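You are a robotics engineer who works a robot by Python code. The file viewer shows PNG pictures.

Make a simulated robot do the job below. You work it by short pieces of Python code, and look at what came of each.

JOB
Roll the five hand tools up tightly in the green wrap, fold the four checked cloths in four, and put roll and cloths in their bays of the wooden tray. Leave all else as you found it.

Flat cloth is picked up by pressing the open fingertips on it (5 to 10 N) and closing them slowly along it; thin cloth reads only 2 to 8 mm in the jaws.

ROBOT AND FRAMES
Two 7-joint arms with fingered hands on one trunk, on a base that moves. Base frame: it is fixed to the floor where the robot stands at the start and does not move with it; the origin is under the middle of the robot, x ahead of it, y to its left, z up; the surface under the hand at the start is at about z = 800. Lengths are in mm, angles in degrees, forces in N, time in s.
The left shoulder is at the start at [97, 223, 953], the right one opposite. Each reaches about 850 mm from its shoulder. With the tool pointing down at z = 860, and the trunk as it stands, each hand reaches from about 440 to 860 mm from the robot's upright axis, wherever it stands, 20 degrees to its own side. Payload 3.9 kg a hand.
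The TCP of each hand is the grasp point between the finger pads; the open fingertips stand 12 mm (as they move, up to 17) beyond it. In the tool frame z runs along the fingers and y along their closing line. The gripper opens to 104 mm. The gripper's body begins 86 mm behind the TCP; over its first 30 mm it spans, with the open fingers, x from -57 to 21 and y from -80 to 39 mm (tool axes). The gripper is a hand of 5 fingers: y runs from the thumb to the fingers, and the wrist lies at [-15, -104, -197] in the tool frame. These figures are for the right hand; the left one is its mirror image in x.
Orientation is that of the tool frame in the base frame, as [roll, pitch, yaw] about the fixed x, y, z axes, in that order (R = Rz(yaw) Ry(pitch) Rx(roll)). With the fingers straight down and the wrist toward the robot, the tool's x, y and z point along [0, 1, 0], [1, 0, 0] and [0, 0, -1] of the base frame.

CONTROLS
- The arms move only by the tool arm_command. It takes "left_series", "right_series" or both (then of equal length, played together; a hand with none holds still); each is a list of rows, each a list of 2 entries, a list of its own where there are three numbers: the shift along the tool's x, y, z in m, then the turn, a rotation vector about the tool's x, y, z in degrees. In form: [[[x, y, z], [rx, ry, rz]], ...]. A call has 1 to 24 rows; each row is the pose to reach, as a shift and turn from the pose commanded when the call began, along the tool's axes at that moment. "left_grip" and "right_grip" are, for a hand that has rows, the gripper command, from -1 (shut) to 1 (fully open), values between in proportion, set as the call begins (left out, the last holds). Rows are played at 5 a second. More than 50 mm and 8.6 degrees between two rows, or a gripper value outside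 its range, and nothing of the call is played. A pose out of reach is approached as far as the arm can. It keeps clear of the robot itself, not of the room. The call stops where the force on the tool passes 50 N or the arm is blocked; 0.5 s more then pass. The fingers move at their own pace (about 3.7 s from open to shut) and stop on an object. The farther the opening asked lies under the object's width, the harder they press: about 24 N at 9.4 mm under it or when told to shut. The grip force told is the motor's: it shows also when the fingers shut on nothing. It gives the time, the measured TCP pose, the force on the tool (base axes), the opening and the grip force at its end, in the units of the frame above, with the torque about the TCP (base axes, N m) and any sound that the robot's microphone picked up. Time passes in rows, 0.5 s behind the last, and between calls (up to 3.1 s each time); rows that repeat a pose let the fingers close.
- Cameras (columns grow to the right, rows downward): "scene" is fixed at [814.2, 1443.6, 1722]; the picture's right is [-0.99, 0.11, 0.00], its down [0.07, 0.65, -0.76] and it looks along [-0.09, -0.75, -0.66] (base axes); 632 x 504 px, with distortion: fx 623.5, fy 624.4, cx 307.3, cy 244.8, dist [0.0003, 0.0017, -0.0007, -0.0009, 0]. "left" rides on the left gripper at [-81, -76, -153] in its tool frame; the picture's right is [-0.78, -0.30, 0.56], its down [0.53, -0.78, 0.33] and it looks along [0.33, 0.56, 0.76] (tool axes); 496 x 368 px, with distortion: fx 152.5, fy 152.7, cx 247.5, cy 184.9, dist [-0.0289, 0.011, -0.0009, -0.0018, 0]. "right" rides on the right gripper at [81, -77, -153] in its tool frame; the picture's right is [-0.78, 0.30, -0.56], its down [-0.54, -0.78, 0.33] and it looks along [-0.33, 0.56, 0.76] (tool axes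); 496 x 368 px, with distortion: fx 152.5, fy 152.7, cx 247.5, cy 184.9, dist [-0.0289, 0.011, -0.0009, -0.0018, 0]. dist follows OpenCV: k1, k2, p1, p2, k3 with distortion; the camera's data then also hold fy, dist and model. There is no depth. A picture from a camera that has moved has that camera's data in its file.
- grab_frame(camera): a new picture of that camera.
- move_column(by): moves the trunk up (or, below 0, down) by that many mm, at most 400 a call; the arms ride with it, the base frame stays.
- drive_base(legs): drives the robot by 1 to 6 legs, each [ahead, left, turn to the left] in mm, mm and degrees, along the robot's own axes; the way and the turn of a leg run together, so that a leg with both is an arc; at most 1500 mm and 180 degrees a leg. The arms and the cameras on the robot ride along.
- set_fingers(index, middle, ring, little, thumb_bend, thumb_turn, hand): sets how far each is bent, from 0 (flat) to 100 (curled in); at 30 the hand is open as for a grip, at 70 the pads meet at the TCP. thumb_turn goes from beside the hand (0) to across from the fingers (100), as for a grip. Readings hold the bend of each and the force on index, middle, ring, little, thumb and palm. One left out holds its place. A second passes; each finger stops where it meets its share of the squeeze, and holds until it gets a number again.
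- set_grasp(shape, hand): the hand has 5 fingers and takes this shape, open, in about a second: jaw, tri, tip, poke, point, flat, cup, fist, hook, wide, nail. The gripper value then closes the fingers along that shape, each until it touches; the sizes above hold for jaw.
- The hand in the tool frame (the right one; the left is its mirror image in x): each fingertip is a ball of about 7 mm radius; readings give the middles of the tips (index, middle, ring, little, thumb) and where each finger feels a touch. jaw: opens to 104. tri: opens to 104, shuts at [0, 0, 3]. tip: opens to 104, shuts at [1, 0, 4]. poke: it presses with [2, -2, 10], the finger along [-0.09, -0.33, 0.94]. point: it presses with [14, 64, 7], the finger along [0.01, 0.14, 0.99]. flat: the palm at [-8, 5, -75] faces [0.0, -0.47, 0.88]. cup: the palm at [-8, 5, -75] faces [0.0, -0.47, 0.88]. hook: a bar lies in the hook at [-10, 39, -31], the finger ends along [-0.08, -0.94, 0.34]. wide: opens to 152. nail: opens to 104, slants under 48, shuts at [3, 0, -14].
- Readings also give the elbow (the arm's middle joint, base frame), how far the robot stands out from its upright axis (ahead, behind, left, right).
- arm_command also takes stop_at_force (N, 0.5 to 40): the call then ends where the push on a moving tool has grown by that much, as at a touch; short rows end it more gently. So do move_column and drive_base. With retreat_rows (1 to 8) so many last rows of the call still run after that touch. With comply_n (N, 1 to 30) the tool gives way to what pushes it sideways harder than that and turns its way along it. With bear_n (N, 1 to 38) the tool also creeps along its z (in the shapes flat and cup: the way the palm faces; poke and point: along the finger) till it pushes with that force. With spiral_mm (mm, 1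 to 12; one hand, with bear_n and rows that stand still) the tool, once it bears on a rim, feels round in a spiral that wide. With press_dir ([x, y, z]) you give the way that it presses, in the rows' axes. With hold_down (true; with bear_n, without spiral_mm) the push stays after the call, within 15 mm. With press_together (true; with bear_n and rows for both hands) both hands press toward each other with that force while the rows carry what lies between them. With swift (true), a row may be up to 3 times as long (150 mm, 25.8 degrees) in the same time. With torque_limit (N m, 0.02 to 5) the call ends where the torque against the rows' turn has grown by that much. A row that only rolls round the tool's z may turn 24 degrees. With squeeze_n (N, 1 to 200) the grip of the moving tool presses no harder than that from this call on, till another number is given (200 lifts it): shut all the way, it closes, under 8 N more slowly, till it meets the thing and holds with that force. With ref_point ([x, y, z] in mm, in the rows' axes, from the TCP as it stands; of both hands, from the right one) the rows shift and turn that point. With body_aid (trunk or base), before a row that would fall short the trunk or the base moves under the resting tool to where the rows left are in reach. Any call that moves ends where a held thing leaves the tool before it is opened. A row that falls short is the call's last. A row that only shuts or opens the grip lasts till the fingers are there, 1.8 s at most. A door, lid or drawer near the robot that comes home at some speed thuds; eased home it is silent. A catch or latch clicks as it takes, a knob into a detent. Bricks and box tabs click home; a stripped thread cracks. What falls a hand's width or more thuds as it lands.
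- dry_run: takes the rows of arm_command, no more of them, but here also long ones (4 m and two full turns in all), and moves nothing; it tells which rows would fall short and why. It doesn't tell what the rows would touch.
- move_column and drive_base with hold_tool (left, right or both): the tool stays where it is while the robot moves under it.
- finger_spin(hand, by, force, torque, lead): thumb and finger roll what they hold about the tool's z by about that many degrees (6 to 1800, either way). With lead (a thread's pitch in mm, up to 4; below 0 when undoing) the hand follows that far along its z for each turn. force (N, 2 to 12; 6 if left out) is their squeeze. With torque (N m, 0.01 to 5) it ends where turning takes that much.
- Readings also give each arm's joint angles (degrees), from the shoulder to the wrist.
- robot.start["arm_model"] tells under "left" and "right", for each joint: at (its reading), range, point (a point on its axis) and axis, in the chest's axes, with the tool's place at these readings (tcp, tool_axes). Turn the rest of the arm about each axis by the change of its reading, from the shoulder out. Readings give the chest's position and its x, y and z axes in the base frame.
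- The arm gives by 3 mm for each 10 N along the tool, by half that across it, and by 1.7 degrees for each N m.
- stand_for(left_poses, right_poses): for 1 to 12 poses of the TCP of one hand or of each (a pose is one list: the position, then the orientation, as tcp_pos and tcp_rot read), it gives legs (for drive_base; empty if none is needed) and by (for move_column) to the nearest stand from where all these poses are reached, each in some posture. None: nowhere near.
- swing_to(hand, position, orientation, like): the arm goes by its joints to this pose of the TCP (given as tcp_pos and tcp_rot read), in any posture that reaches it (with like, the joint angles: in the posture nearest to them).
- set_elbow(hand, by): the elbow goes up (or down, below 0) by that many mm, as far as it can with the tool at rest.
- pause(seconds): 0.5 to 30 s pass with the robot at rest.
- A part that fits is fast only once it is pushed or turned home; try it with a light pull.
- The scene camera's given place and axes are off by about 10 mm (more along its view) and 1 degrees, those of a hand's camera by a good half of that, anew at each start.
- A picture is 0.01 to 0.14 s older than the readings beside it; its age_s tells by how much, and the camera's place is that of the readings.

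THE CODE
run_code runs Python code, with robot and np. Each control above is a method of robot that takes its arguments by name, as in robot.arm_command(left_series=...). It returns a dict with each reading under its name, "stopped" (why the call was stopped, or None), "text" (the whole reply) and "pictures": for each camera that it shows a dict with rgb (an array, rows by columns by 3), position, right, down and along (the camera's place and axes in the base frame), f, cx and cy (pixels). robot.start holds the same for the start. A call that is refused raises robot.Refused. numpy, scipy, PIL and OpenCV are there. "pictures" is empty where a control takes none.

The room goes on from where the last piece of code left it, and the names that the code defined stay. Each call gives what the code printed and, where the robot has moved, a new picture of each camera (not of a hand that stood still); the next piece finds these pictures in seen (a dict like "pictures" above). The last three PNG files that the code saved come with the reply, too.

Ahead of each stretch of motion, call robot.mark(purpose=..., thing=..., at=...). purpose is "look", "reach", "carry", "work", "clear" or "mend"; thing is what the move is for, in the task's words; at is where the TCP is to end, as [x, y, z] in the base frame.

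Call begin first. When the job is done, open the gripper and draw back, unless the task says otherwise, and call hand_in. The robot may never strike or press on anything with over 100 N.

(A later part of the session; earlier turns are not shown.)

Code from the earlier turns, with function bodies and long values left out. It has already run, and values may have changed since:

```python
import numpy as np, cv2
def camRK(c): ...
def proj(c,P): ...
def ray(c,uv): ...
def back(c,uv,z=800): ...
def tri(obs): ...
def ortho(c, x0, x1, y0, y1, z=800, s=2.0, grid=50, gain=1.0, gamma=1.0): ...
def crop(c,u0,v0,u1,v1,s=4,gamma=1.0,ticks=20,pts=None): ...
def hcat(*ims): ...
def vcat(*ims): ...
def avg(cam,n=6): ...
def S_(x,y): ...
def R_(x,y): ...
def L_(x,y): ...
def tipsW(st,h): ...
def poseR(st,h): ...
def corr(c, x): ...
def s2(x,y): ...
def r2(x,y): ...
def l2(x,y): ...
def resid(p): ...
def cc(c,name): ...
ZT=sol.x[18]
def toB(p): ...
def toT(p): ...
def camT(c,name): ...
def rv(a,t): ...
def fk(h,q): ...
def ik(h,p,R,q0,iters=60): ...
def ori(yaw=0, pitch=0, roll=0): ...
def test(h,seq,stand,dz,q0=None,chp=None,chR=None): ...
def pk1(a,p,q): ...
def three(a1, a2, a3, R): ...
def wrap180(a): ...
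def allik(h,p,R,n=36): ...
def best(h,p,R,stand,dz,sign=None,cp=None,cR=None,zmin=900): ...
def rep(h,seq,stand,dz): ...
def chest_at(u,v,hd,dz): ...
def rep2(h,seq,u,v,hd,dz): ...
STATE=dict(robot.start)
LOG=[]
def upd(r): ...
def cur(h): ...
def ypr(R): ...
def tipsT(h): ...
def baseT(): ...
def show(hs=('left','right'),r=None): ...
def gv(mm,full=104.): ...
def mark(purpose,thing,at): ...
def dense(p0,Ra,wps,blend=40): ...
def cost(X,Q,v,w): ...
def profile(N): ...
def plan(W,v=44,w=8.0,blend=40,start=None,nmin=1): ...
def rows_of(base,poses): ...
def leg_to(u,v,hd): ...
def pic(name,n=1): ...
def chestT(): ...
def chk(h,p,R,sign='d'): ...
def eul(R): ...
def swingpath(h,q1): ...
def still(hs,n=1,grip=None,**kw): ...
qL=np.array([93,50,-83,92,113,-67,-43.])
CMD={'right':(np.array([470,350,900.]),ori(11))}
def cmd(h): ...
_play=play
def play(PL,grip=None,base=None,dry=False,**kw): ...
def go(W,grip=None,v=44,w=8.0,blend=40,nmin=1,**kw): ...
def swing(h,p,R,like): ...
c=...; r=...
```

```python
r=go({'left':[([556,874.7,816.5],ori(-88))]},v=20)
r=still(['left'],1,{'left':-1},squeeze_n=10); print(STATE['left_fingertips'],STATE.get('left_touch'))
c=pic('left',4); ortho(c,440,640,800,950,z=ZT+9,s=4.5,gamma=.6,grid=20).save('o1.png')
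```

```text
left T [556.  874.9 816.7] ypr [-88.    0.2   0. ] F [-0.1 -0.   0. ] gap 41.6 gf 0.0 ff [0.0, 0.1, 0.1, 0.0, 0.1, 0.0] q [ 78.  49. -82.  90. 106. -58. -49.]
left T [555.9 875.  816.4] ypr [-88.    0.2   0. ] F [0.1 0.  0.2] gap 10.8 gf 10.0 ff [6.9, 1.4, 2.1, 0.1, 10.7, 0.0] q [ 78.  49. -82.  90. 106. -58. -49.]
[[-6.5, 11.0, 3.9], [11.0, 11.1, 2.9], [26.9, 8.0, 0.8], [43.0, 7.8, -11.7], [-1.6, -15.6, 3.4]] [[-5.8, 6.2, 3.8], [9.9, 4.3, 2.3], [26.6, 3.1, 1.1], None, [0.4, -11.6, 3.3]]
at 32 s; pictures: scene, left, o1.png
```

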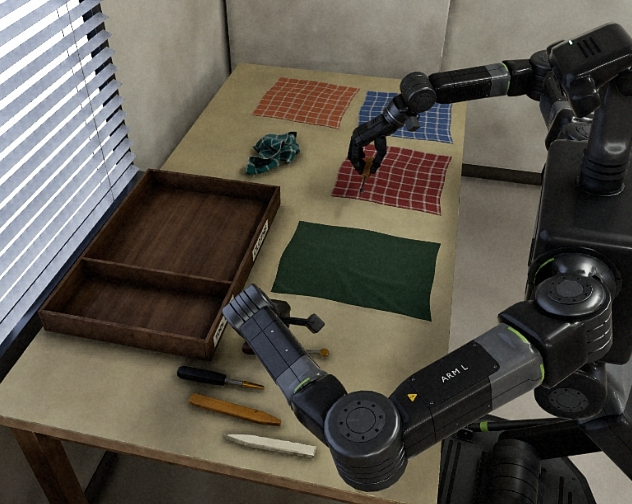

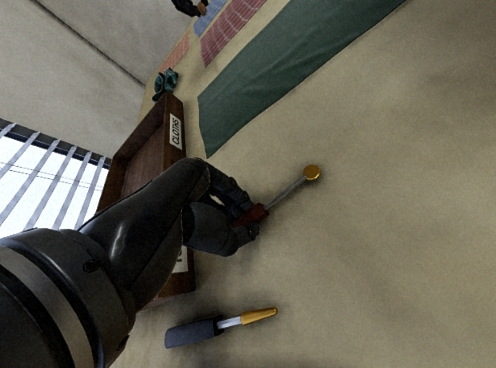

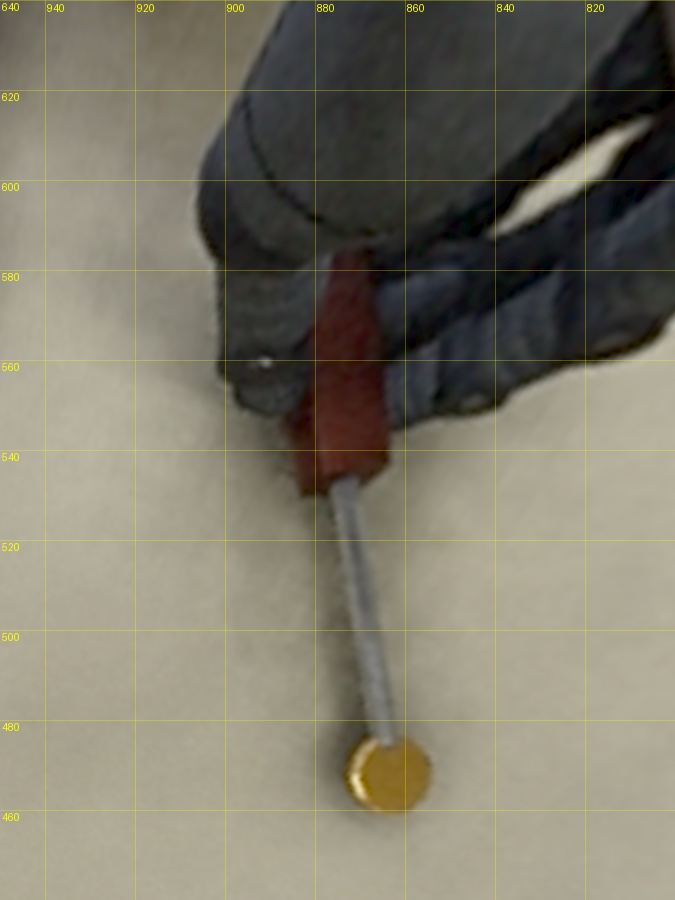

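```python
W={'left':[([556,875,870],ori(-88)),([409,620,870],ori(-6.7)),([409,620,827],None)]}
d=go(W,dry=True)
if 'every row' in d['text']:
    mark('carry','hand tool with the red handle',[409,620,819])
    r=go(W)
    c=pic('left',4); ortho(c,330,500,480,700,z=ZT+9+10.5,s=4.5,gamma=.6,grid=20).save('o1.png')
```

```text
dry 14 every row is in reach
left fingertips at the last pose, as now bent (base frame): [[588.0, 453.0, 823.0], [595.0, 469.0, 824.0], [600.0, 485.0, 826.0], [605.0, 499.0, 839.0], [566.0, 469.0, 824.0]]
left T [408.7 620.  826.9] ypr [-6.7  0.2  0.1] F [ 0.   0.  -0.3] gap 10.8 gf 10.1 ff [6.3, 1.3, 2.5, 0.0, 10.1, 0.0] q [  79.    1.  -93.  109.   38. -102.  103.]
at 35 s; pictures: scene, left, o1.png
```

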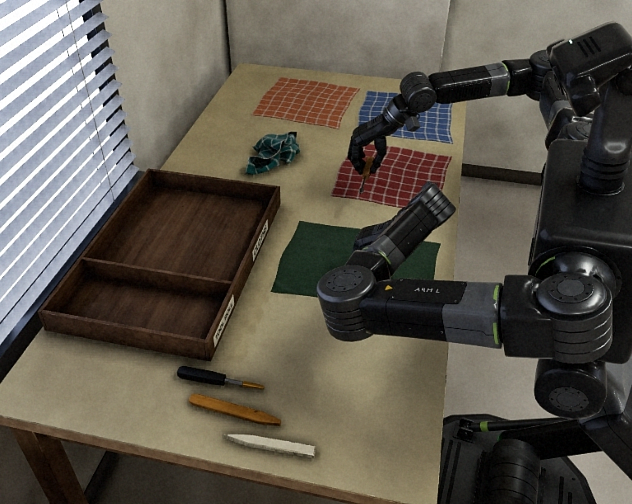

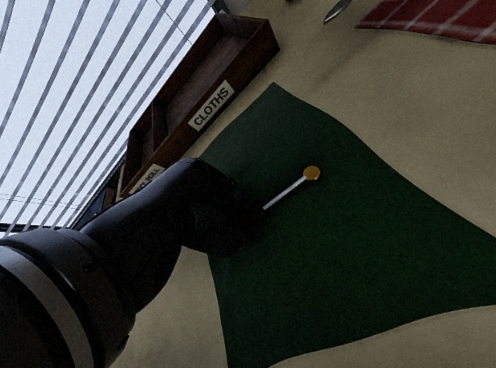

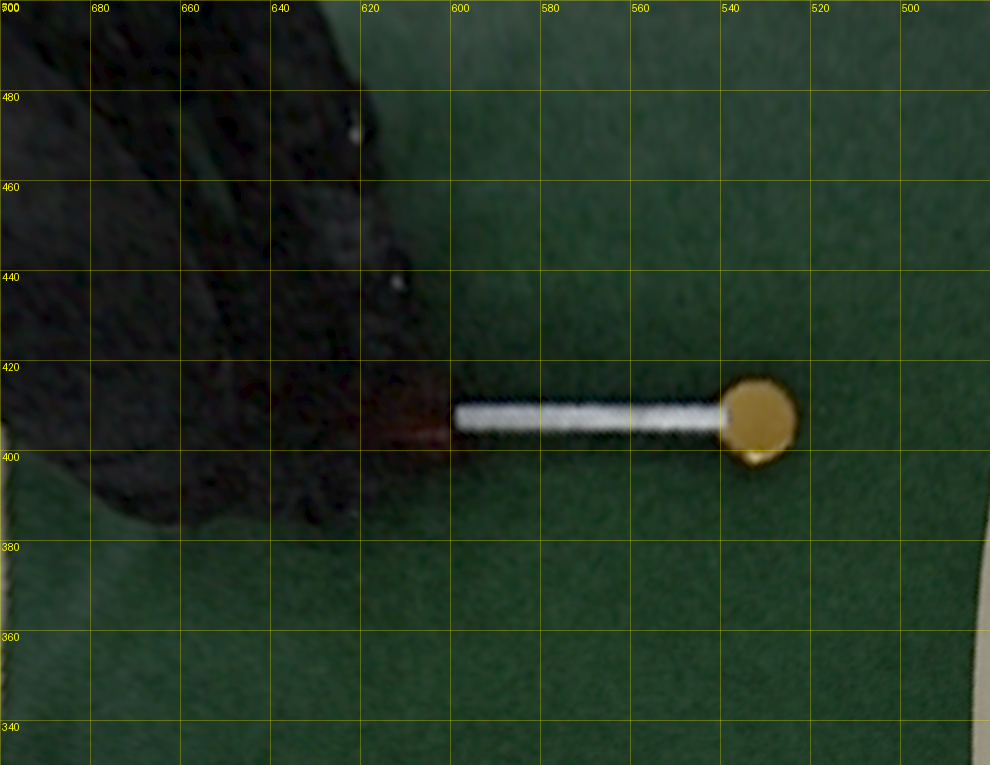

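```python
r=go({'left':[([409,620,816],None)]},v=4,stop_at_force=1.5)
print('touch z',cur('left')[0][2])
mark('clear','hand tool with the red handle',[440,680,890])
r=still(['left'],1,{'left':gv(32)})
p,R=cmd('left')
r=go({'left':[([p[0],p[1],870],R),([520,800,920],ori(-45))]})
r=upd(robot.set_grasp(shape='tri',hand='left')); show(['left'],r); print(STATE['left_fingertips'],STATE['left_bend'])
ortho(pic('scene',3),250,650,440,760,z=ZT+11,s=3,gamma=.7).save('o1.png')
```

```text
left T [409.2 619.5 816.5] ypr [-6.8  0.2  0.1] F [-0.1 -0.1  0.3] gap 10.5 gf 9.1 ff [6.0, 1.2, 2.6, 0.1, 9.8, 0.0] q [  78.    1.  -94.  108.   36. -101.  103.]
touch z 816.5
left T [409.2 619.5 816.5] ypr [-6.7  0.2  0.1] F [0.2 0.2 0.1] gap 33.2 gf 0.0 ff [0.1, 0.0, 0.1, 0.1, 0.0, 0.0] q [  78.    1.  -94.  108.   36. -101.  103.]
left T [520.5 800.1 920. ] ypr [-45.   -0.1   0. ] F [ 0.2  0.2 -0.1] gap 33.2 gf 0.1 ff [0.0, 0.1, 0.0, 0.0, 0.0, 0.0] q [ 89.  46. -82. 117.  67. -64.  36.]
left T [520.1 800.  920.1] ypr [-44.9  -0.    0. ] F [ 0.1 -0.1  0.1] gap 96.6 gf 0.0 ff [0.1, 0.1, 0.0, 0.0, 0.0, 0.0] q [ 89.  46. -82. 117.  67. -64.  36.]
[[-8.4, 57.8, 3.1], [9.5, 58.9, 3.4], [24.3, -6.9, -51.4], [36.1, -7.8, -55.6], [-0.1, -59.5, 2.0]] [31.0, 30.0, 92.0, 93.0, 34.0, 98.0]
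at 41 s; pictures: scene, left, o1.png
```

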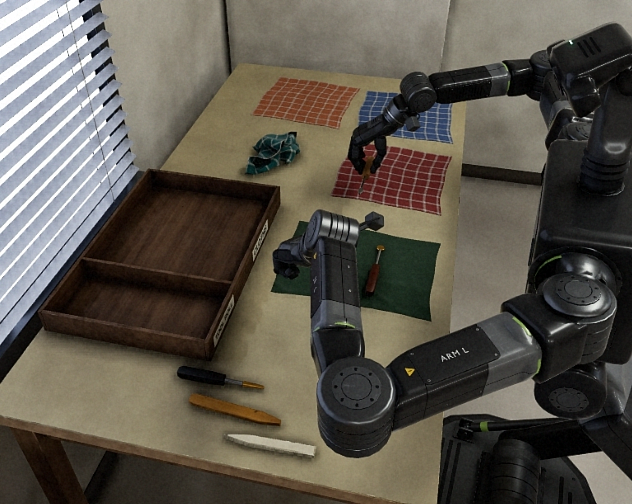

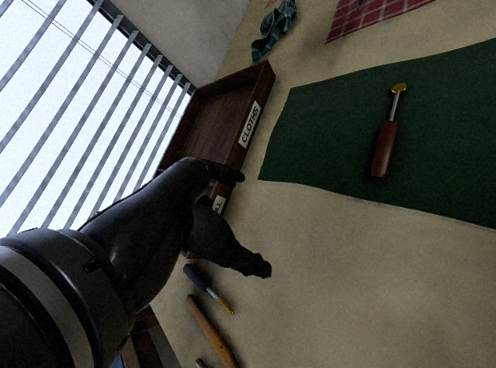

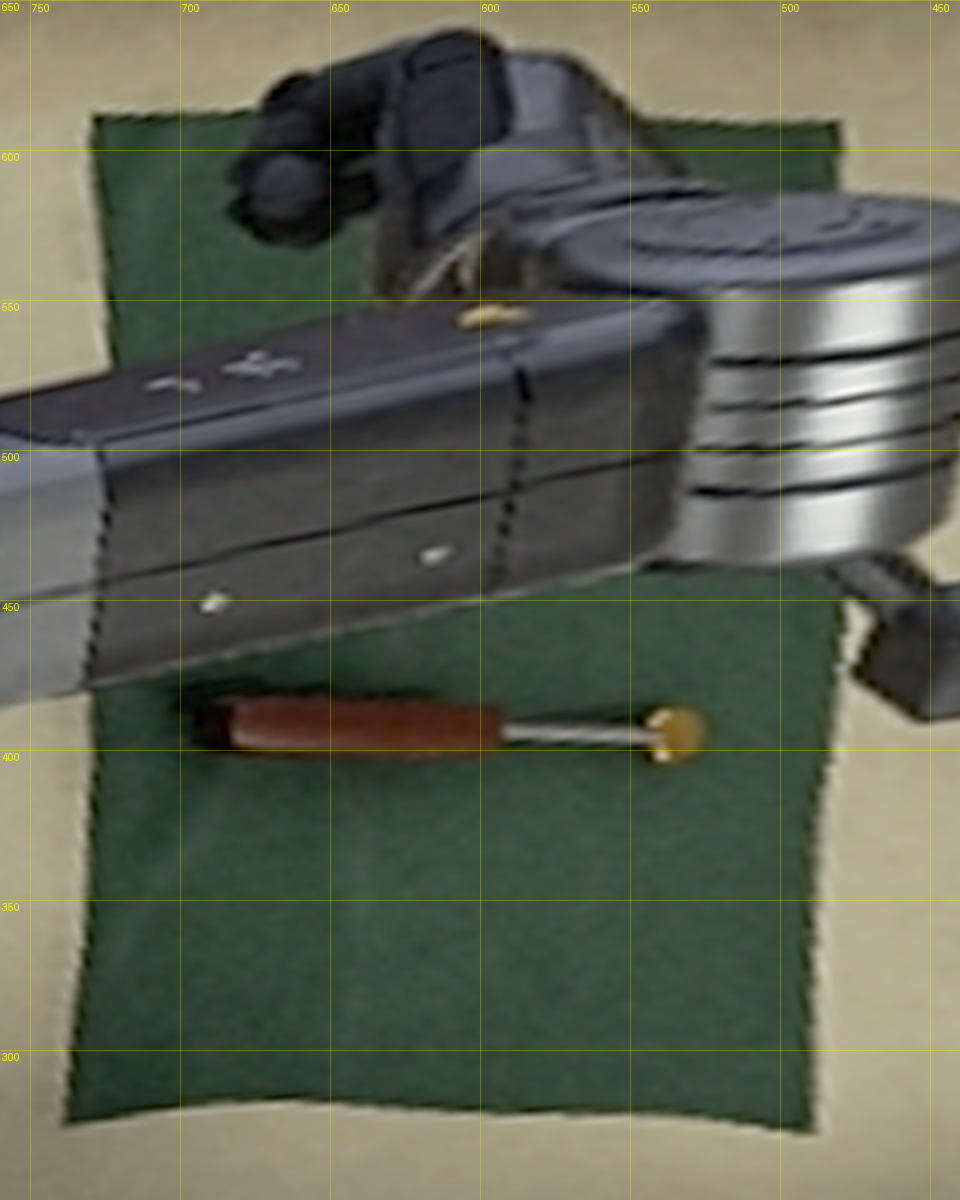

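```python
mark('reach','hand tool with the black handle',[650,969.5,816])
r=go({'left':[([650,969.5,900],ori(-90)),([650,969.5,850],None)]},grip={'left':gv(34)},v=30,w=6)
print(STATE['left_fingertips'])
if not r['stopped']:
    r=go({'left':[([650,969.5,815.5],None)]},v=8,stop_at_force=4)
c=pic('left',4); ortho(c,420,740,900,1110,z=ZT+8,s=4,gamma=.6,grid=20).save('o1.png')
```

```text
left T [650.  970.2 849.7] ypr [-89.9   0.1   0. ] F [0.2 0.2 0.1] gap 33.2 gf 0.1 ff [0.0, 0.1, 0.0, 0.0, 0.0, 0.1] q [ 80.  43. -73.  58. 112. -78. -74.]
[[-7.3, 23.9, 5.2], [7.9, 24.1, 3.9], [24.7, -7.4, -54.4], [36.2, -8.1, -60.6], [0.1, -25.0, 2.8]]
left T [649.6 970.  815.4] ypr [-89.8   0.1   0. ] F [ 0.  -0.1  0. ] gap 33.2 gf 0.0 ff [0.1, 0.0, 0.0, 0.0, 0.0, 0.0] q [ 77.  42. -73.  56. 112. -75. -77.]
at 45 s; pictures: scene, left, o1.png
```

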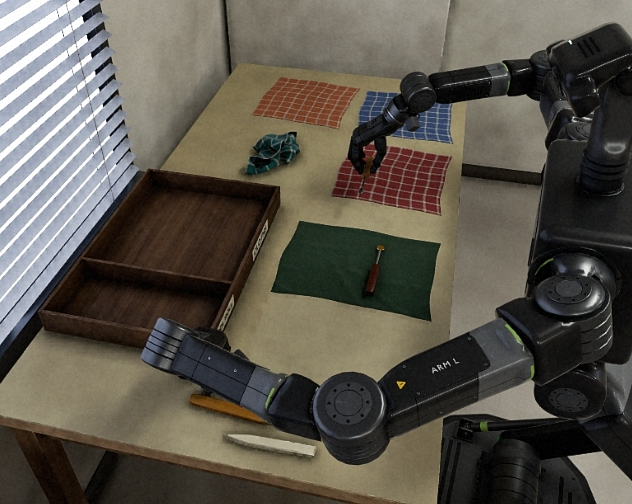

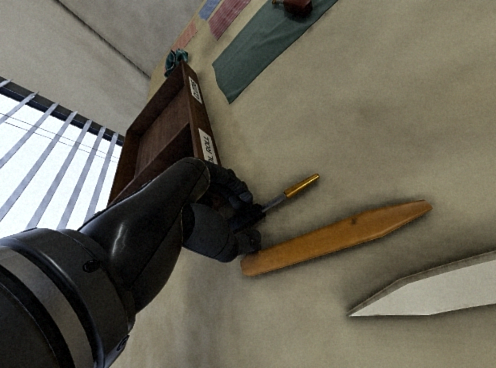

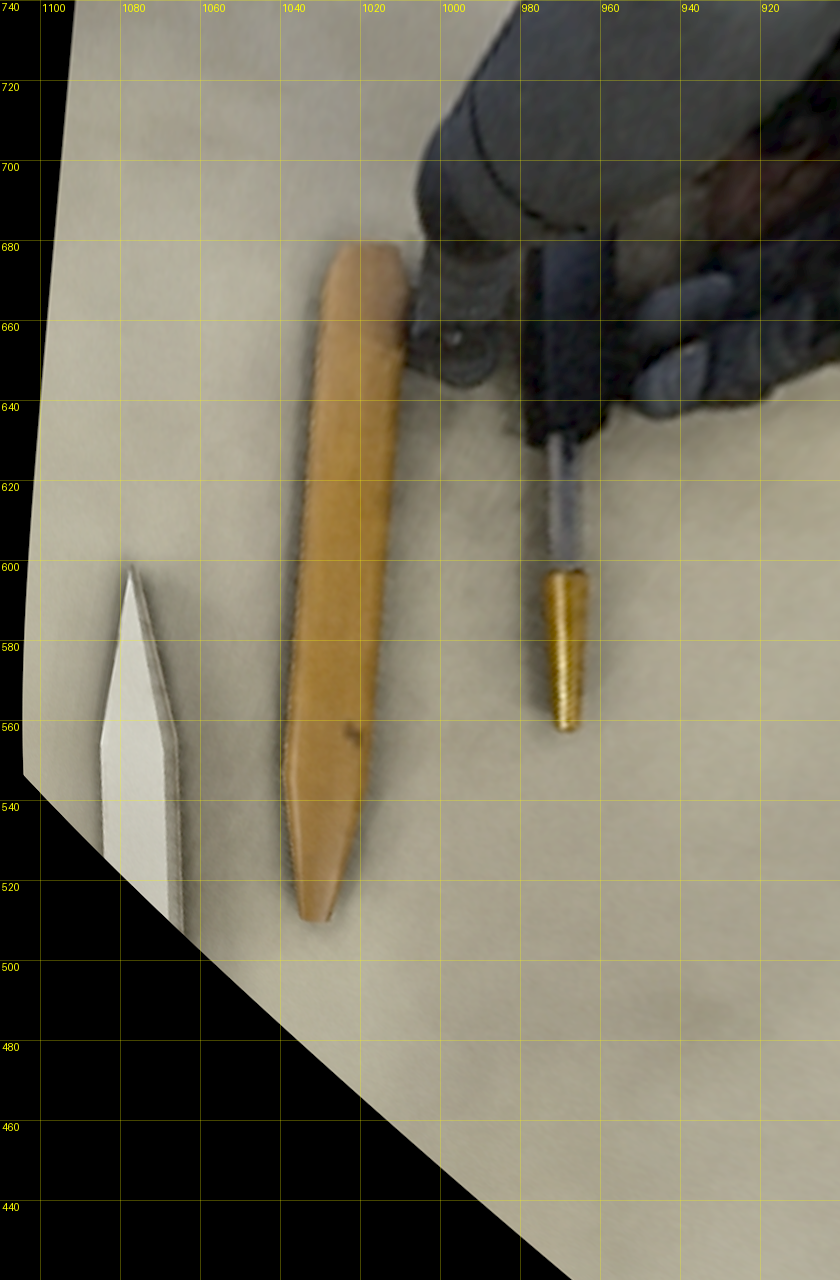

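```python
cDE=c
r=still(['left'],1,{'left':-1},squeeze_n=10); print(STATE['left_fingertips'],STATE.get('left_touch'))
c=pic('left',4); ortho(c,540,700,920,1040,z=ZT+9,s=5,gamma=.6,grid=20).save('o1.png')
```

```text
left T [649.6 970.1 815.4] ypr [-89.8   0.1   0. ] F [ 0.1 -0.2  0.2] gap 12.2 gf 10.4 ff [5.2, 4.3, 0.0, 0.0, 9.5, 0.0] q [ 77.  42. -73.  56. 112. -75. -77.]
[[-9.3, 12.4, 5.0], [9.2, 13.2, 4.5], [23.8, -7.5, -61.2], [35.5, -7.8, -66.9], [0.0, -14.2, 3.0]] [[-9.1, 6.6, 3.9], [8.7, 7.8, 4.1], None, None, [-0.1, -9.4, 3.6]]
at 47 s; pictures: scene, left, o1.png
```

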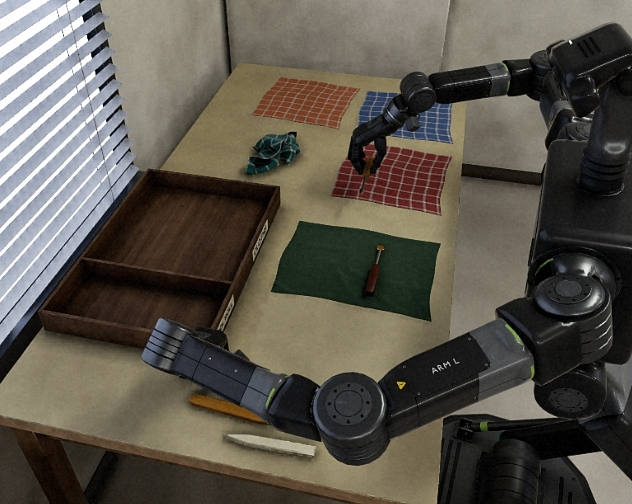

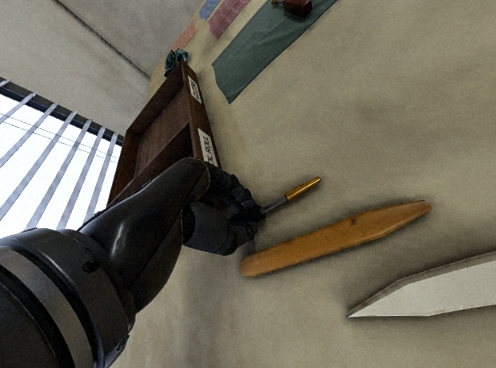

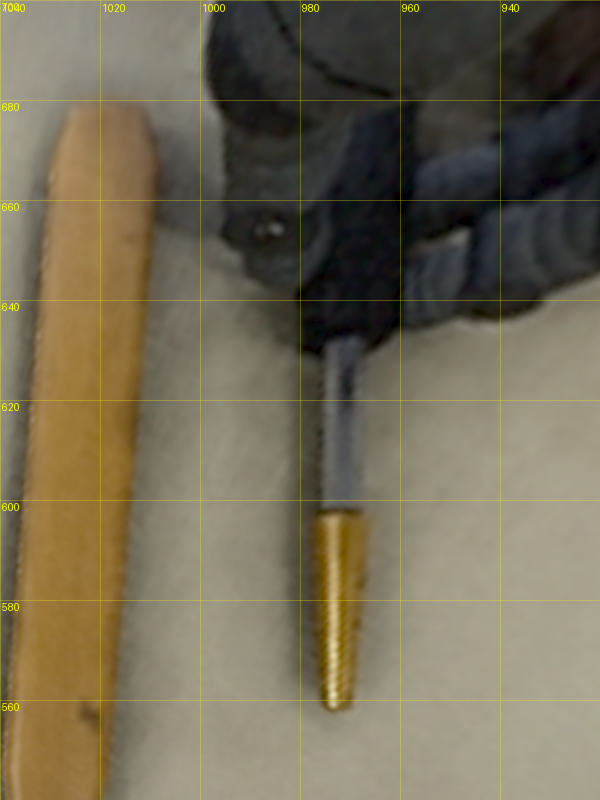

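```python
W={'left':[([650,970,895],ori(-90)),([560,850,895],ori(-55)),([444,615,875],ori(1.4)),([444,615,816.5],None)]}
d=go(W,dry=True)
if 'every row' in d['text']:
    mark('carry','hand tool with the black handle',[444,615,816.5])
    W['left'][-1]=([444,615,826],None)
    r=go(W)
    c=pic('left',4); ortho(c,350,500,490,700,z=ZT+9+10.5,s=4.5,gamma=.55,grid=20).save('o1.png')
    print(STATE['left_fingertips'])
```

```text
dry 16 every row is in reach
left fingertips at the last pose, as now bent (base frame): [[621.0, 436.0, 812.0], [627.0, 453.0, 812.0], [612.0, 473.0, 877.0], [615.0, 484.0, 883.0], [599.0, 452.0, 813.0]]
left T [443.6 615.3 825.6] ypr [ 1.4 -0.2  0.2] F [ 0.   0.  -0.4] gap 12.2 gf 9.8 ff [5.6, 3.8, 0.0, 0.0, 9.4, 0.0] q [  82.   -0.  -95.  101.   41. -100.  108.]
[[-8.0, 11.9, 4.1], [9.2, 13.2, 4.5], [24.2, -4.5, -66.5], [36.4, -5.0, -70.2], [-0.2, -14.4, 2.8]]
at 51 s; pictures: scene, left, o1.png
```

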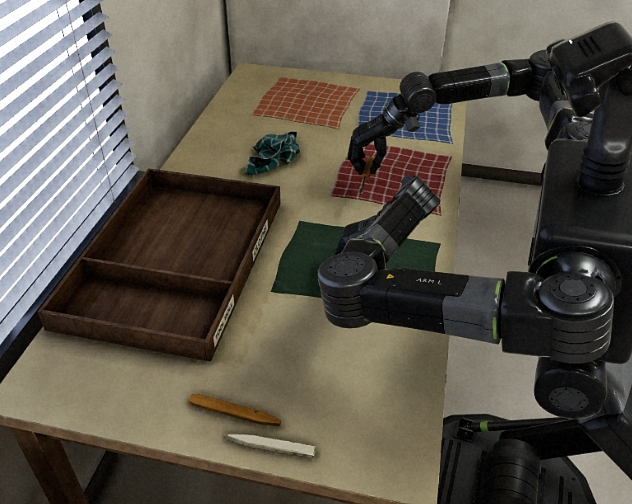

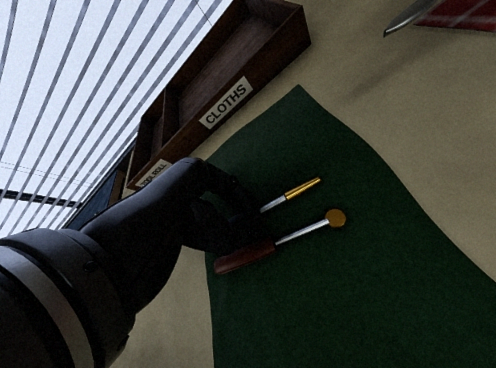

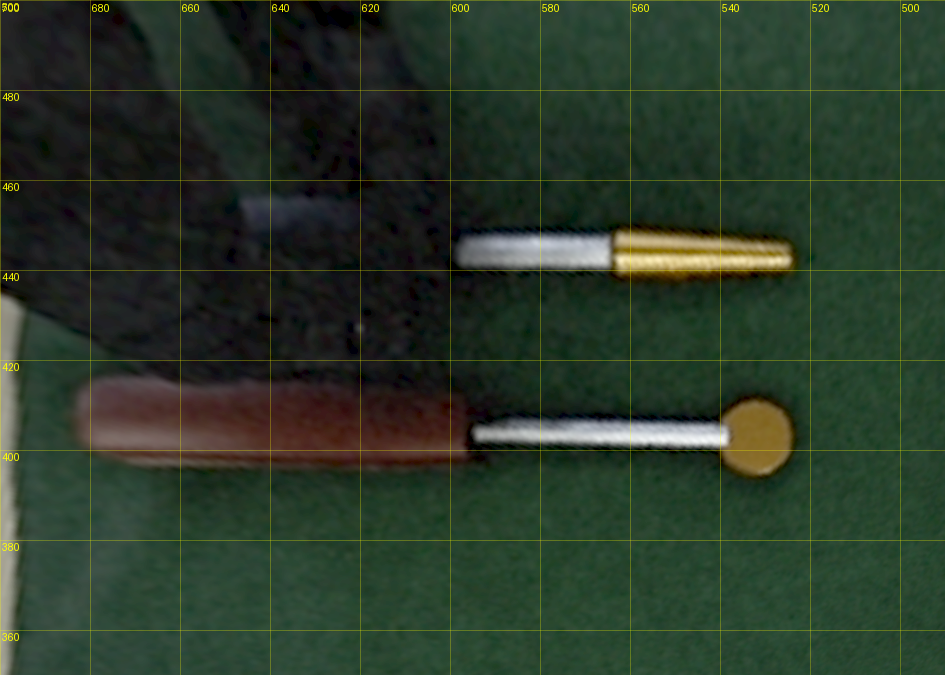

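```python
r=go({'left':[([443,615,816],None)]},v=8)
mark('clear','hand tool with the black handle',[443,615,870])
r=still(['left'],1,{'left':gv(22)})
r=go({'left':[([443,617,865],None)]},v=30)
W={'left':[([470,720,900],ori(-20)),([596,1025,890],ori(-94.5)),([596,1025,845],None)],'right':[([450,450,895],ori(11)),([425,568,880],ori(11)),([425,568,845],None)]}
d=go(W,dry=True)
if 'every row' in d['text']:
    mark('carry','hand tool with the tan handle',[425,568,845])
    r=go(W,grip={'left':gv(38)})
    c=pic('right',4); cl=pic('left',4)
    hcat(ortho(c,350,500,490,720,z=ZT+10,s=4,gamma=.55,grid=20),ortho(c,350,500,490,720,z=ZT+10+28,s=4,gamma=.55,grid=20)).save('o1.png')
    ortho(cl,420,700,960,1110,z=ZT+10,s=4,gamma=.6,grid=20).save('o2.png')
    print(STATE['right_fingertips'])
```

```text
left T [443.4 614.7 816.1] ypr [ 1.4 -0.2  0.1] F [ 0.3  0.1 -0.3] gap 12.2 gf 9.9 ff [5.6, 3.8, 0.1, 0.1, 9.4, 0.0] q [  81.   -0.  -96.  100.   40. -100.  108.]
left T [443.3 614.9 816.3] ypr [ 1.4 -0.2  0.1] F [ 0.2 -0.   0. ] gap 21.0 gf 0.0 ff [0.0, 0.0, 0.1, 0.0, 0.0, 0.0] q [  81.   -0.  -96.  100.   40. -100.  108.]
left T [442.6 617.1 865.4] ypr [ 1.4 -0.2  0.1] F [-0.3 -0.2  0. ] gap 21.0 gf 0.0 ff [0.1, 0.0, 0.1, 0.0, 0.0, 0.0] q [  86.   -0.  -91.  103.   45. -104.  107.]
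dry 15 every row is in reach
left fingertips at the last pose, as now bent (base frame): [[868.0, 777.0, 841.0], [885.0, 771.0, 841.0], [909.0, 788.0, 901.0], [920.0, 784.0, 907.0], [892.0, 808.0, 842.0]]
right fingertips at the last pose, as now bent (base frame): [[594.0, 412.0, 839.0], [588.0, 397.0, 839.0], [582.0, 381.0, 843.0], [582.0, 365.0, 855.0], [565.0, 412.0, 840.0]]
left T [ 596.2 1024.5  845.4] ypr [-94.6  -0.1  -0.1] F [-0.   0.1  0.1] gap 36.8 gf 0.1 ff [0.0, 0.1, 0.0, 0.1, 0.0, 0.0] q [ 81.  56. -80.  70. 119. -77. -79.]
right T [425.8 567.4 843.6] ypr [11.2 -0.1  0.5] F [-0.  -0.2 -0.5] gap 9.4 gf 11.6 ff [4.9, 6.5, 1.9, 0.0, 13.4, 0.0] q [  94.   56. -106.  134.   42.  -63.   73.]
[[6.0, 13.6, 4.2], [-10.6, 9.5, 2.8], [-27.4, 4.3, -0.3], [-41.4, 7.2, -12.7], [0.8, -15.9, 3.2]]
at 58 s; pictures: scene, right, left, o1.png, o2.png
```

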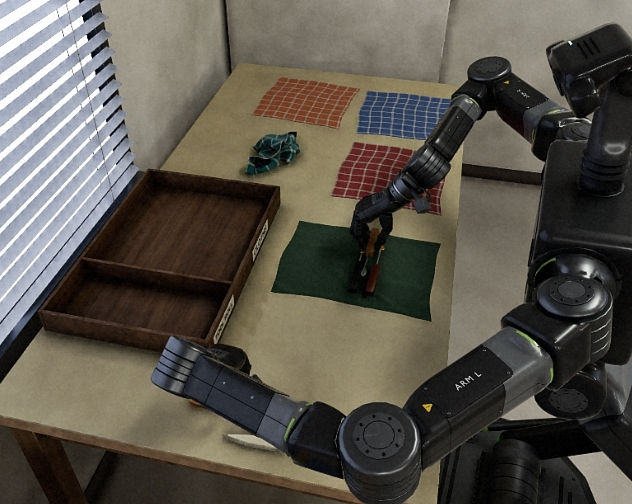

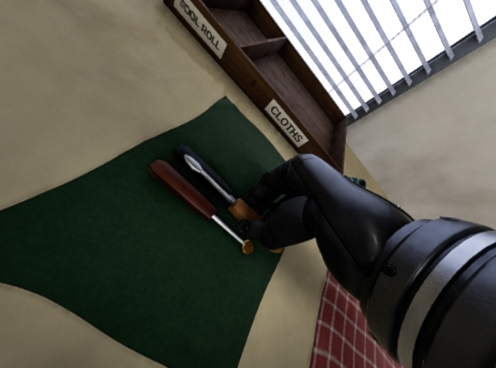

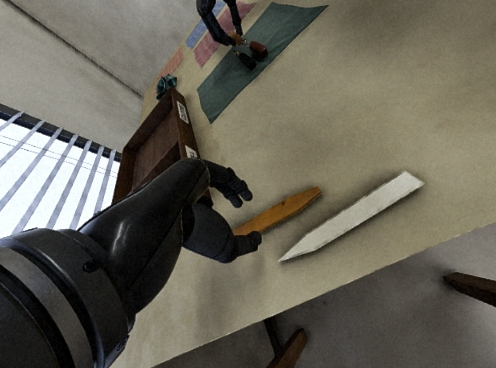

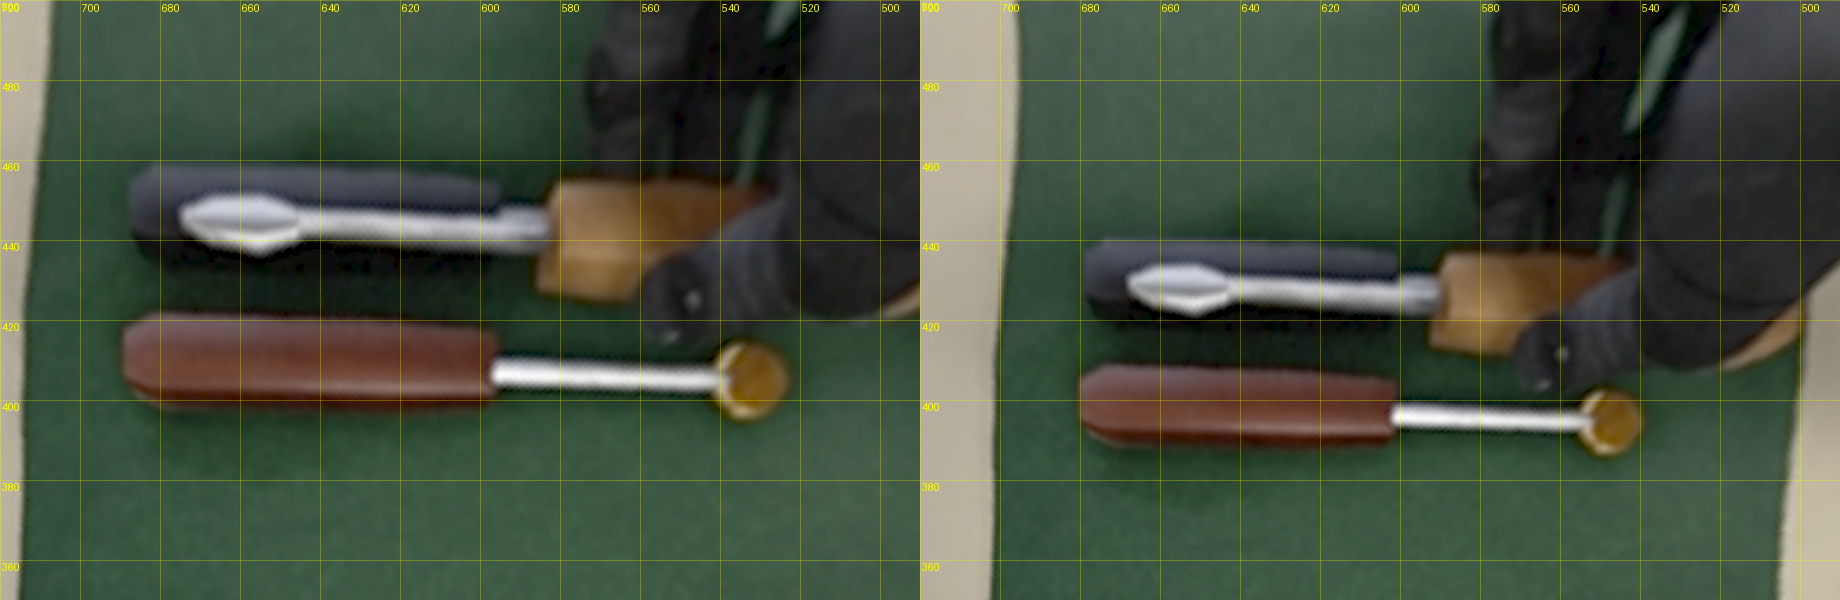

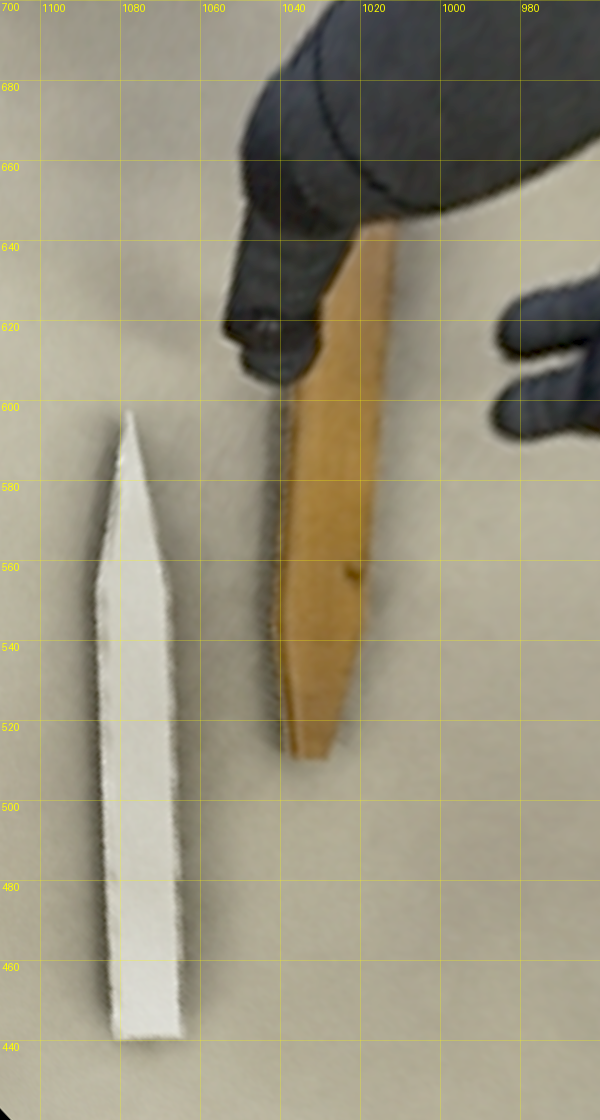

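```python
mark('carry','hand tool with the tan handle',[425,570,828])
r=go({'right':[([425,570,828],ori(11.5))]},v=8)
r=still(['right'],1,{'right':gv(28)})
c=pic('right',4); ortho(c,350,500,470,720,z=ZT+10,s=4,gamma=.55,grid=20).save('o1.png')
```

```text
right T [425.6 569.1 826.6] ypr [11.6 -0.1  0.5] F [ 0.1 -0.4 -0.3] gap 9.4 gf 11.4 ff [4.8, 6.6, 1.9, 0.0, 13.4, 0.0] q [  92.   56. -107.  133.   39.  -62.   74.]
right T [425.7 569.1 826.8] ypr [11.6 -0.1  0.5] F [ 0.3 -0.1 -0.1] gap 24.8 gf 0.0 ff [0.0, 0.1, 0.0, 0.1, 0.0, 0.1] q [  92.   56. -107.  133.   39.  -62.   74.]
at 61 s; pictures: scene, right, o1.png
```

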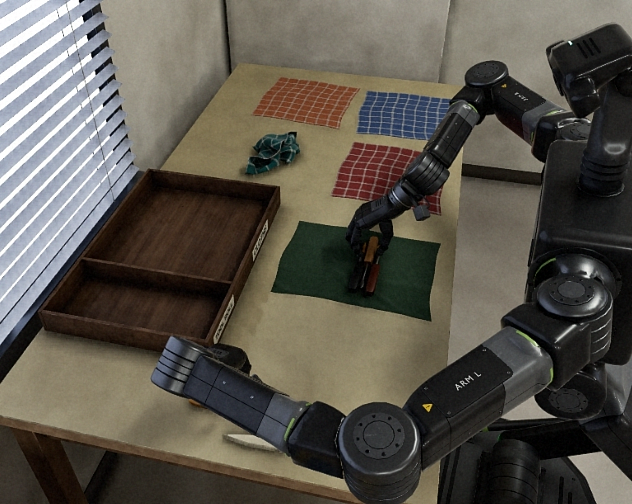

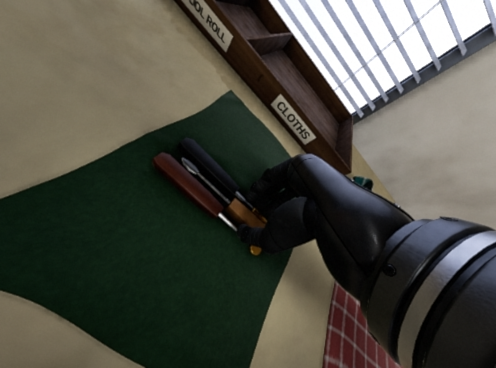

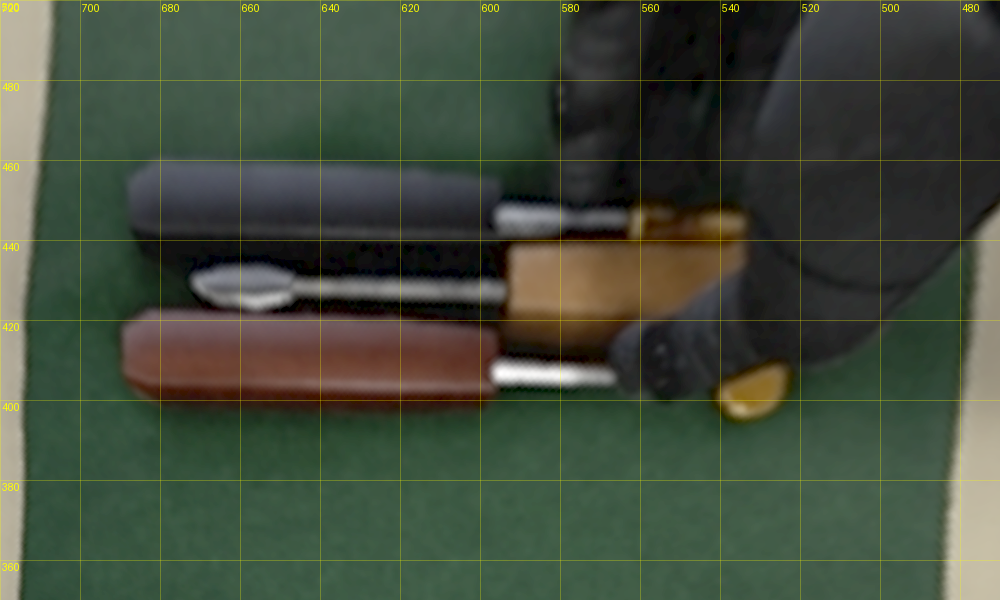

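```python
mark('work','hand tools',[426,652,817])
W={'right':[([426,575,842],ori(9)),([426,652,842],ori(0)),([426,652,834],None)]}
d=go(W,dry=True)
r=go(W,grip={'right':gv(70)},v=16,blend=12)
if STATE['right_finger_gap']>64:
    r=go({'right':[([426,652,817],None)]},v=10)
    r=still(['right'],1,{'right':gv(40)},squeeze_n=4); print(STATE['right_fingertips'])
c=pic('right',4); ortho(c,350,500,470,720,z=ZT+10,s=4,gamma=.55,grid=20).save('o1.png')
```

```text
dry 4 every row is in reach
right fingertips at the last pose, as now bent (base frame): [[629.0, 487.0, 829.0], [624.0, 471.0, 829.0], [618.0, 455.0, 833.0], [616.0, 440.0, 845.0], [586.0, 495.0, 830.0]]
right T [426.8 651.6 832.9] ypr [0.4 0.3 0.4] F [-0.  -0.5  0. ] gap 72.8 gf 0.1 ff [0.0, 0.0, 0.0, 0.0, 0.0, 0.0] q [  90.   35. -103.  131.   39.  -82.   96.]
right T [426.3 651.5 816. ] ypr [0.5 0.2 0.3] F [-0.2 -0.2  0. ] gap 72.8 gf 0.1 ff [0.0, 0.0, 0.0, 0.0, 0.1, 0.0] q [  88.   35. -105.  130.   36.  -81.   97.]
right T [426.3 651.9 817.2] ypr [0.5 0.2 0.4] F [-0.  -0.3  3.3] gap 39.2 gf 0.0 ff [1.6, 1.1, 0.2, 0.0, 3.3, 0.1] q [  88.   35. -105.  130.   36.  -81.   97.]
[[5.7, 25.6, 4.7], [-11.4, 24.9, 4.1], [-28.2, 24.5, 0.2], [-43.0, 23.0, -12.4], [0.2, -30.6, 2.6]]
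at 65 s; pictures: scene, right, o1.png
```

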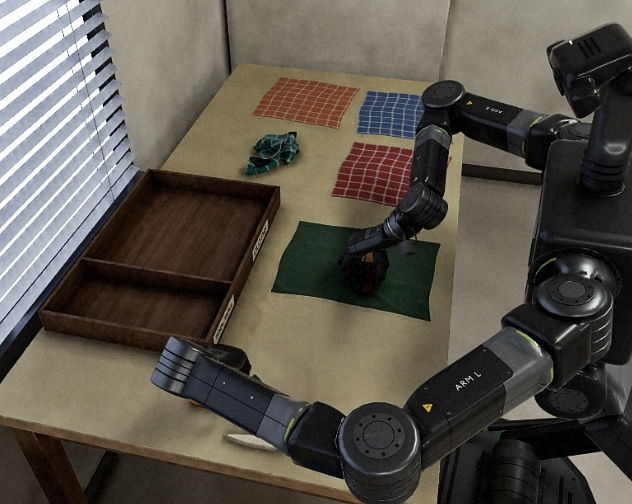

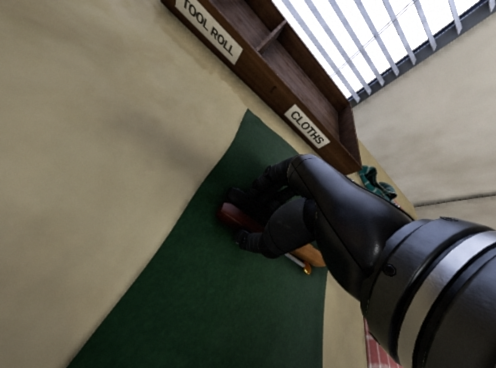

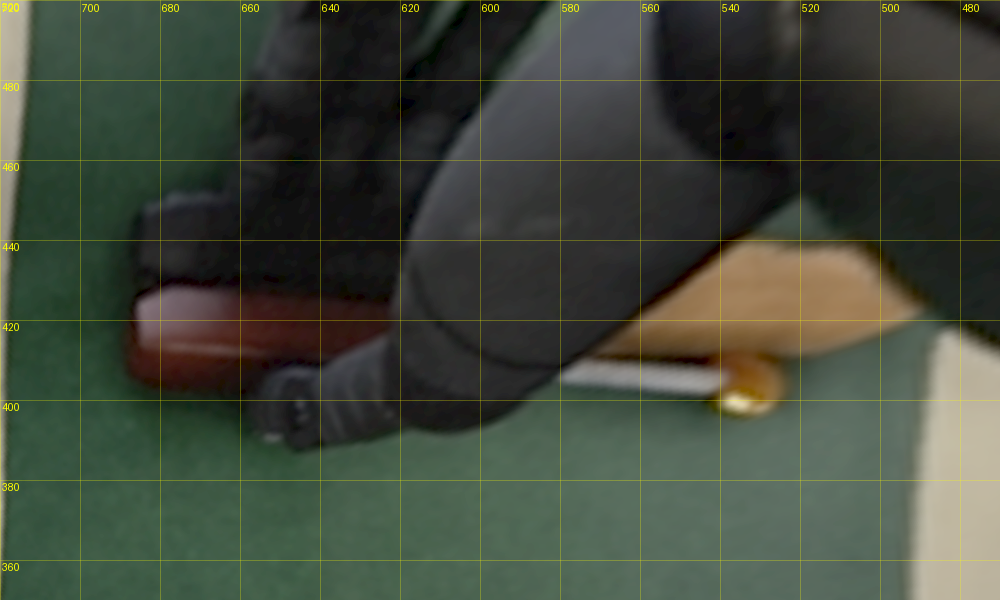

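```python
mark('clear','hand tools',[470,380,900])
r=still(['right'],1,{'right':gv(56)})
r=go({'right':[([426,650,870],None),([450,400,900],ori(11))],'left':[([597,1025.3,822],ori(-94.5))]})
mark('reach','flat wooden hand tool',[597,1025.3,812])
r=go({'left':[([597,1025.3,808],None)]},v=3,stop_at_force=2.5)
print(STATE['left_fingertips'],tipsT('left'))
ortho(pic('scene',4),330,520,460,740,z=ZT+10,s=4,gamma=.6,grid=20).save('o1.png')
```

```text
right T [426.2 651.6 815.8] ypr [0.5 0.2 0.3] F [ 0.3 -0.1 -0.1] gap 56.3 gf 0.1 ff [0.1, 0.0, 0.0, 0.0, 0.0, 0.0] q [  88.   35. -105.  130.   36.  -81.   97.]
right T [451.7 399.  897.5] ypr [11.4 -0.2  0.3] F [-0.1 -0.4  0.1] gap 56.3 gf 0.1 ff [0.0, 0.0, 0.0, 0.0, 0.0, 0.1] q [100.  80. -99. 120.  72. -52.  28.]
left T [ 596.9 1024.6  822.6] ypr [-94.6  -0.1  -0.1] F [0.1 0.1 0.1] gap 36.8 gf 0.0 ff [0.0, 0.1, 0.1, 0.0, 0.0, 0.0] q [ 78.  55. -80.  68. 119. -75. -81.]
STOPPED: stopped in row 6 (left hand): the force on the tool changed by as much as was asked; the commanded pose now lies on the row's line, as far along as the tool got
left T [ 597.1 1024.1  812.4] ypr [-94.6  -0.1  -0.2] F [-0.2  0.2  0.9] gap 37.1 gf 0.1 ff [0.3, 0.0, 0.0, 0.0, 0.4, 0.1] q [ 79.  54. -82.  68. 120. -74. -83.]
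[[-8.0, 26.4, 3.6], [8.8, 25.8, 3.8], [24.9, -7.1, -56.1], [36.5, -7.1, -61.8], [0.5, -27.2, 3.6]] [[ 586.9  998.4  808.9]
 [ 603.7  997.7  808.6]
 [ 622.6 1029.3  868.4]
 [ 634.2 1028.4  874.1]
 [ 599.7 1051.2  808.8]]
at 71 s; pictures: scene, right, left, o1.png
```

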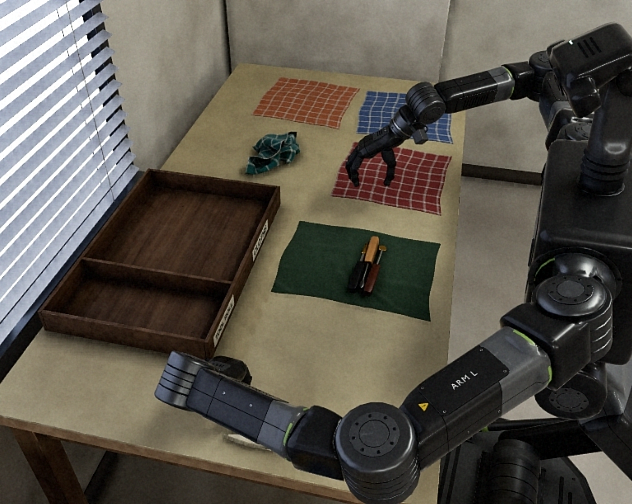

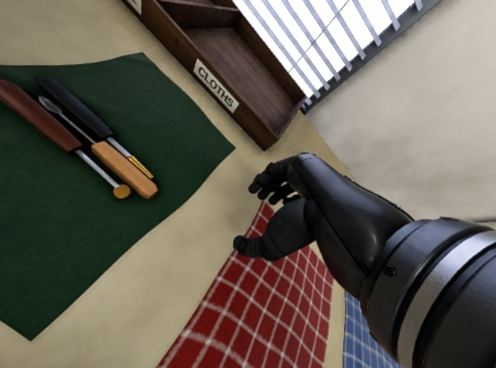

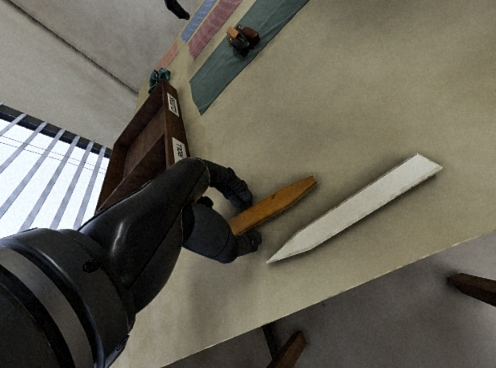

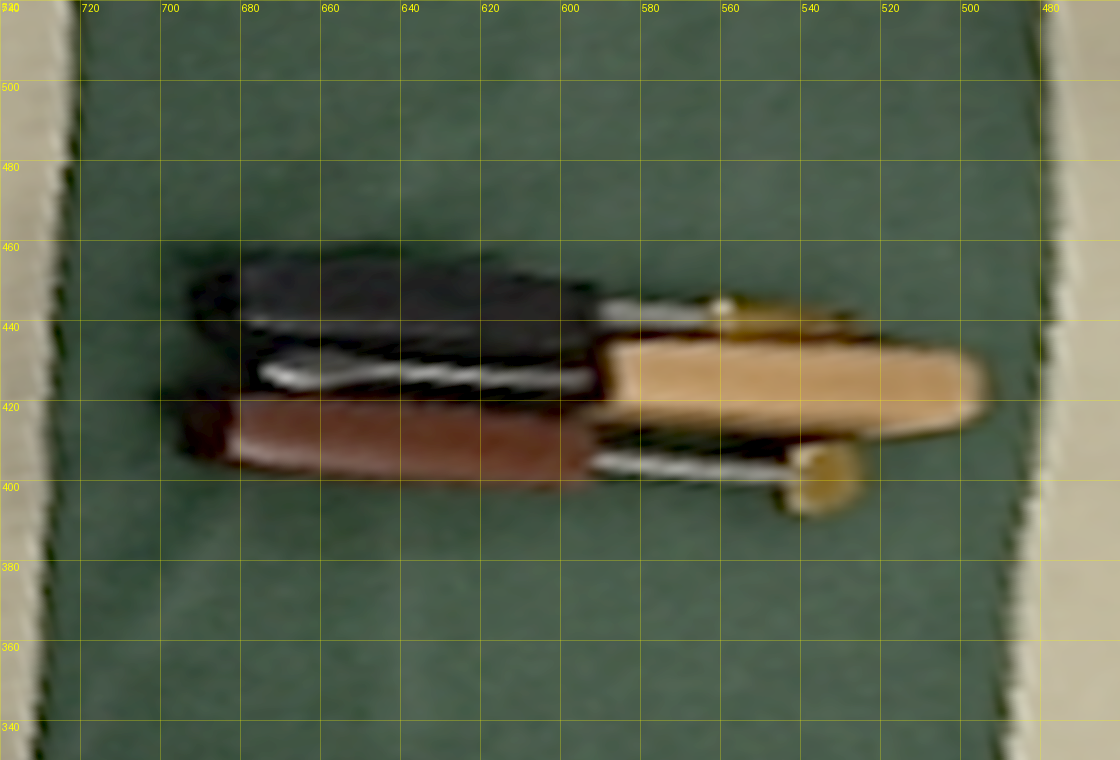

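```python
p,R=cur('left')
r=go({'left':[(p+[0,0,0.7],R)]},grip={'left':-1},squeeze_n=7,hold=4); print(STATE['left_fingertips'],STATE.get('left_touch'))
c=pic('left',4); ortho(c,490,700,970,1080,z=ZT+10,s=4,gamma=.6,grid=20).save('o1.png')
```

```text
left T [ 596.8 1024.8  813.2] ypr [-94.6  -0.1  -0.2] F [-0.1  0.2  0.2] gap 16.1 gf 7.1 ff [4.4, 2.9, 0.0, 0.1, 7.1, 0.0] q [ 79.  54. -82.  68. 120. -74. -83.]
[[-9.1, 13.4, 4.4], [9.2, 15.2, 4.0], [25.1, -6.2, -62.9], [37.2, -7.6, -68.5], [0.4, -15.9, 2.5]] [[-9.7, 8.7, 3.9], [9.2, 8.9, 3.4], None, None, [0.0, -12.4, 4.1]]
at 73 s; pictures: scene, left, o1.png
```

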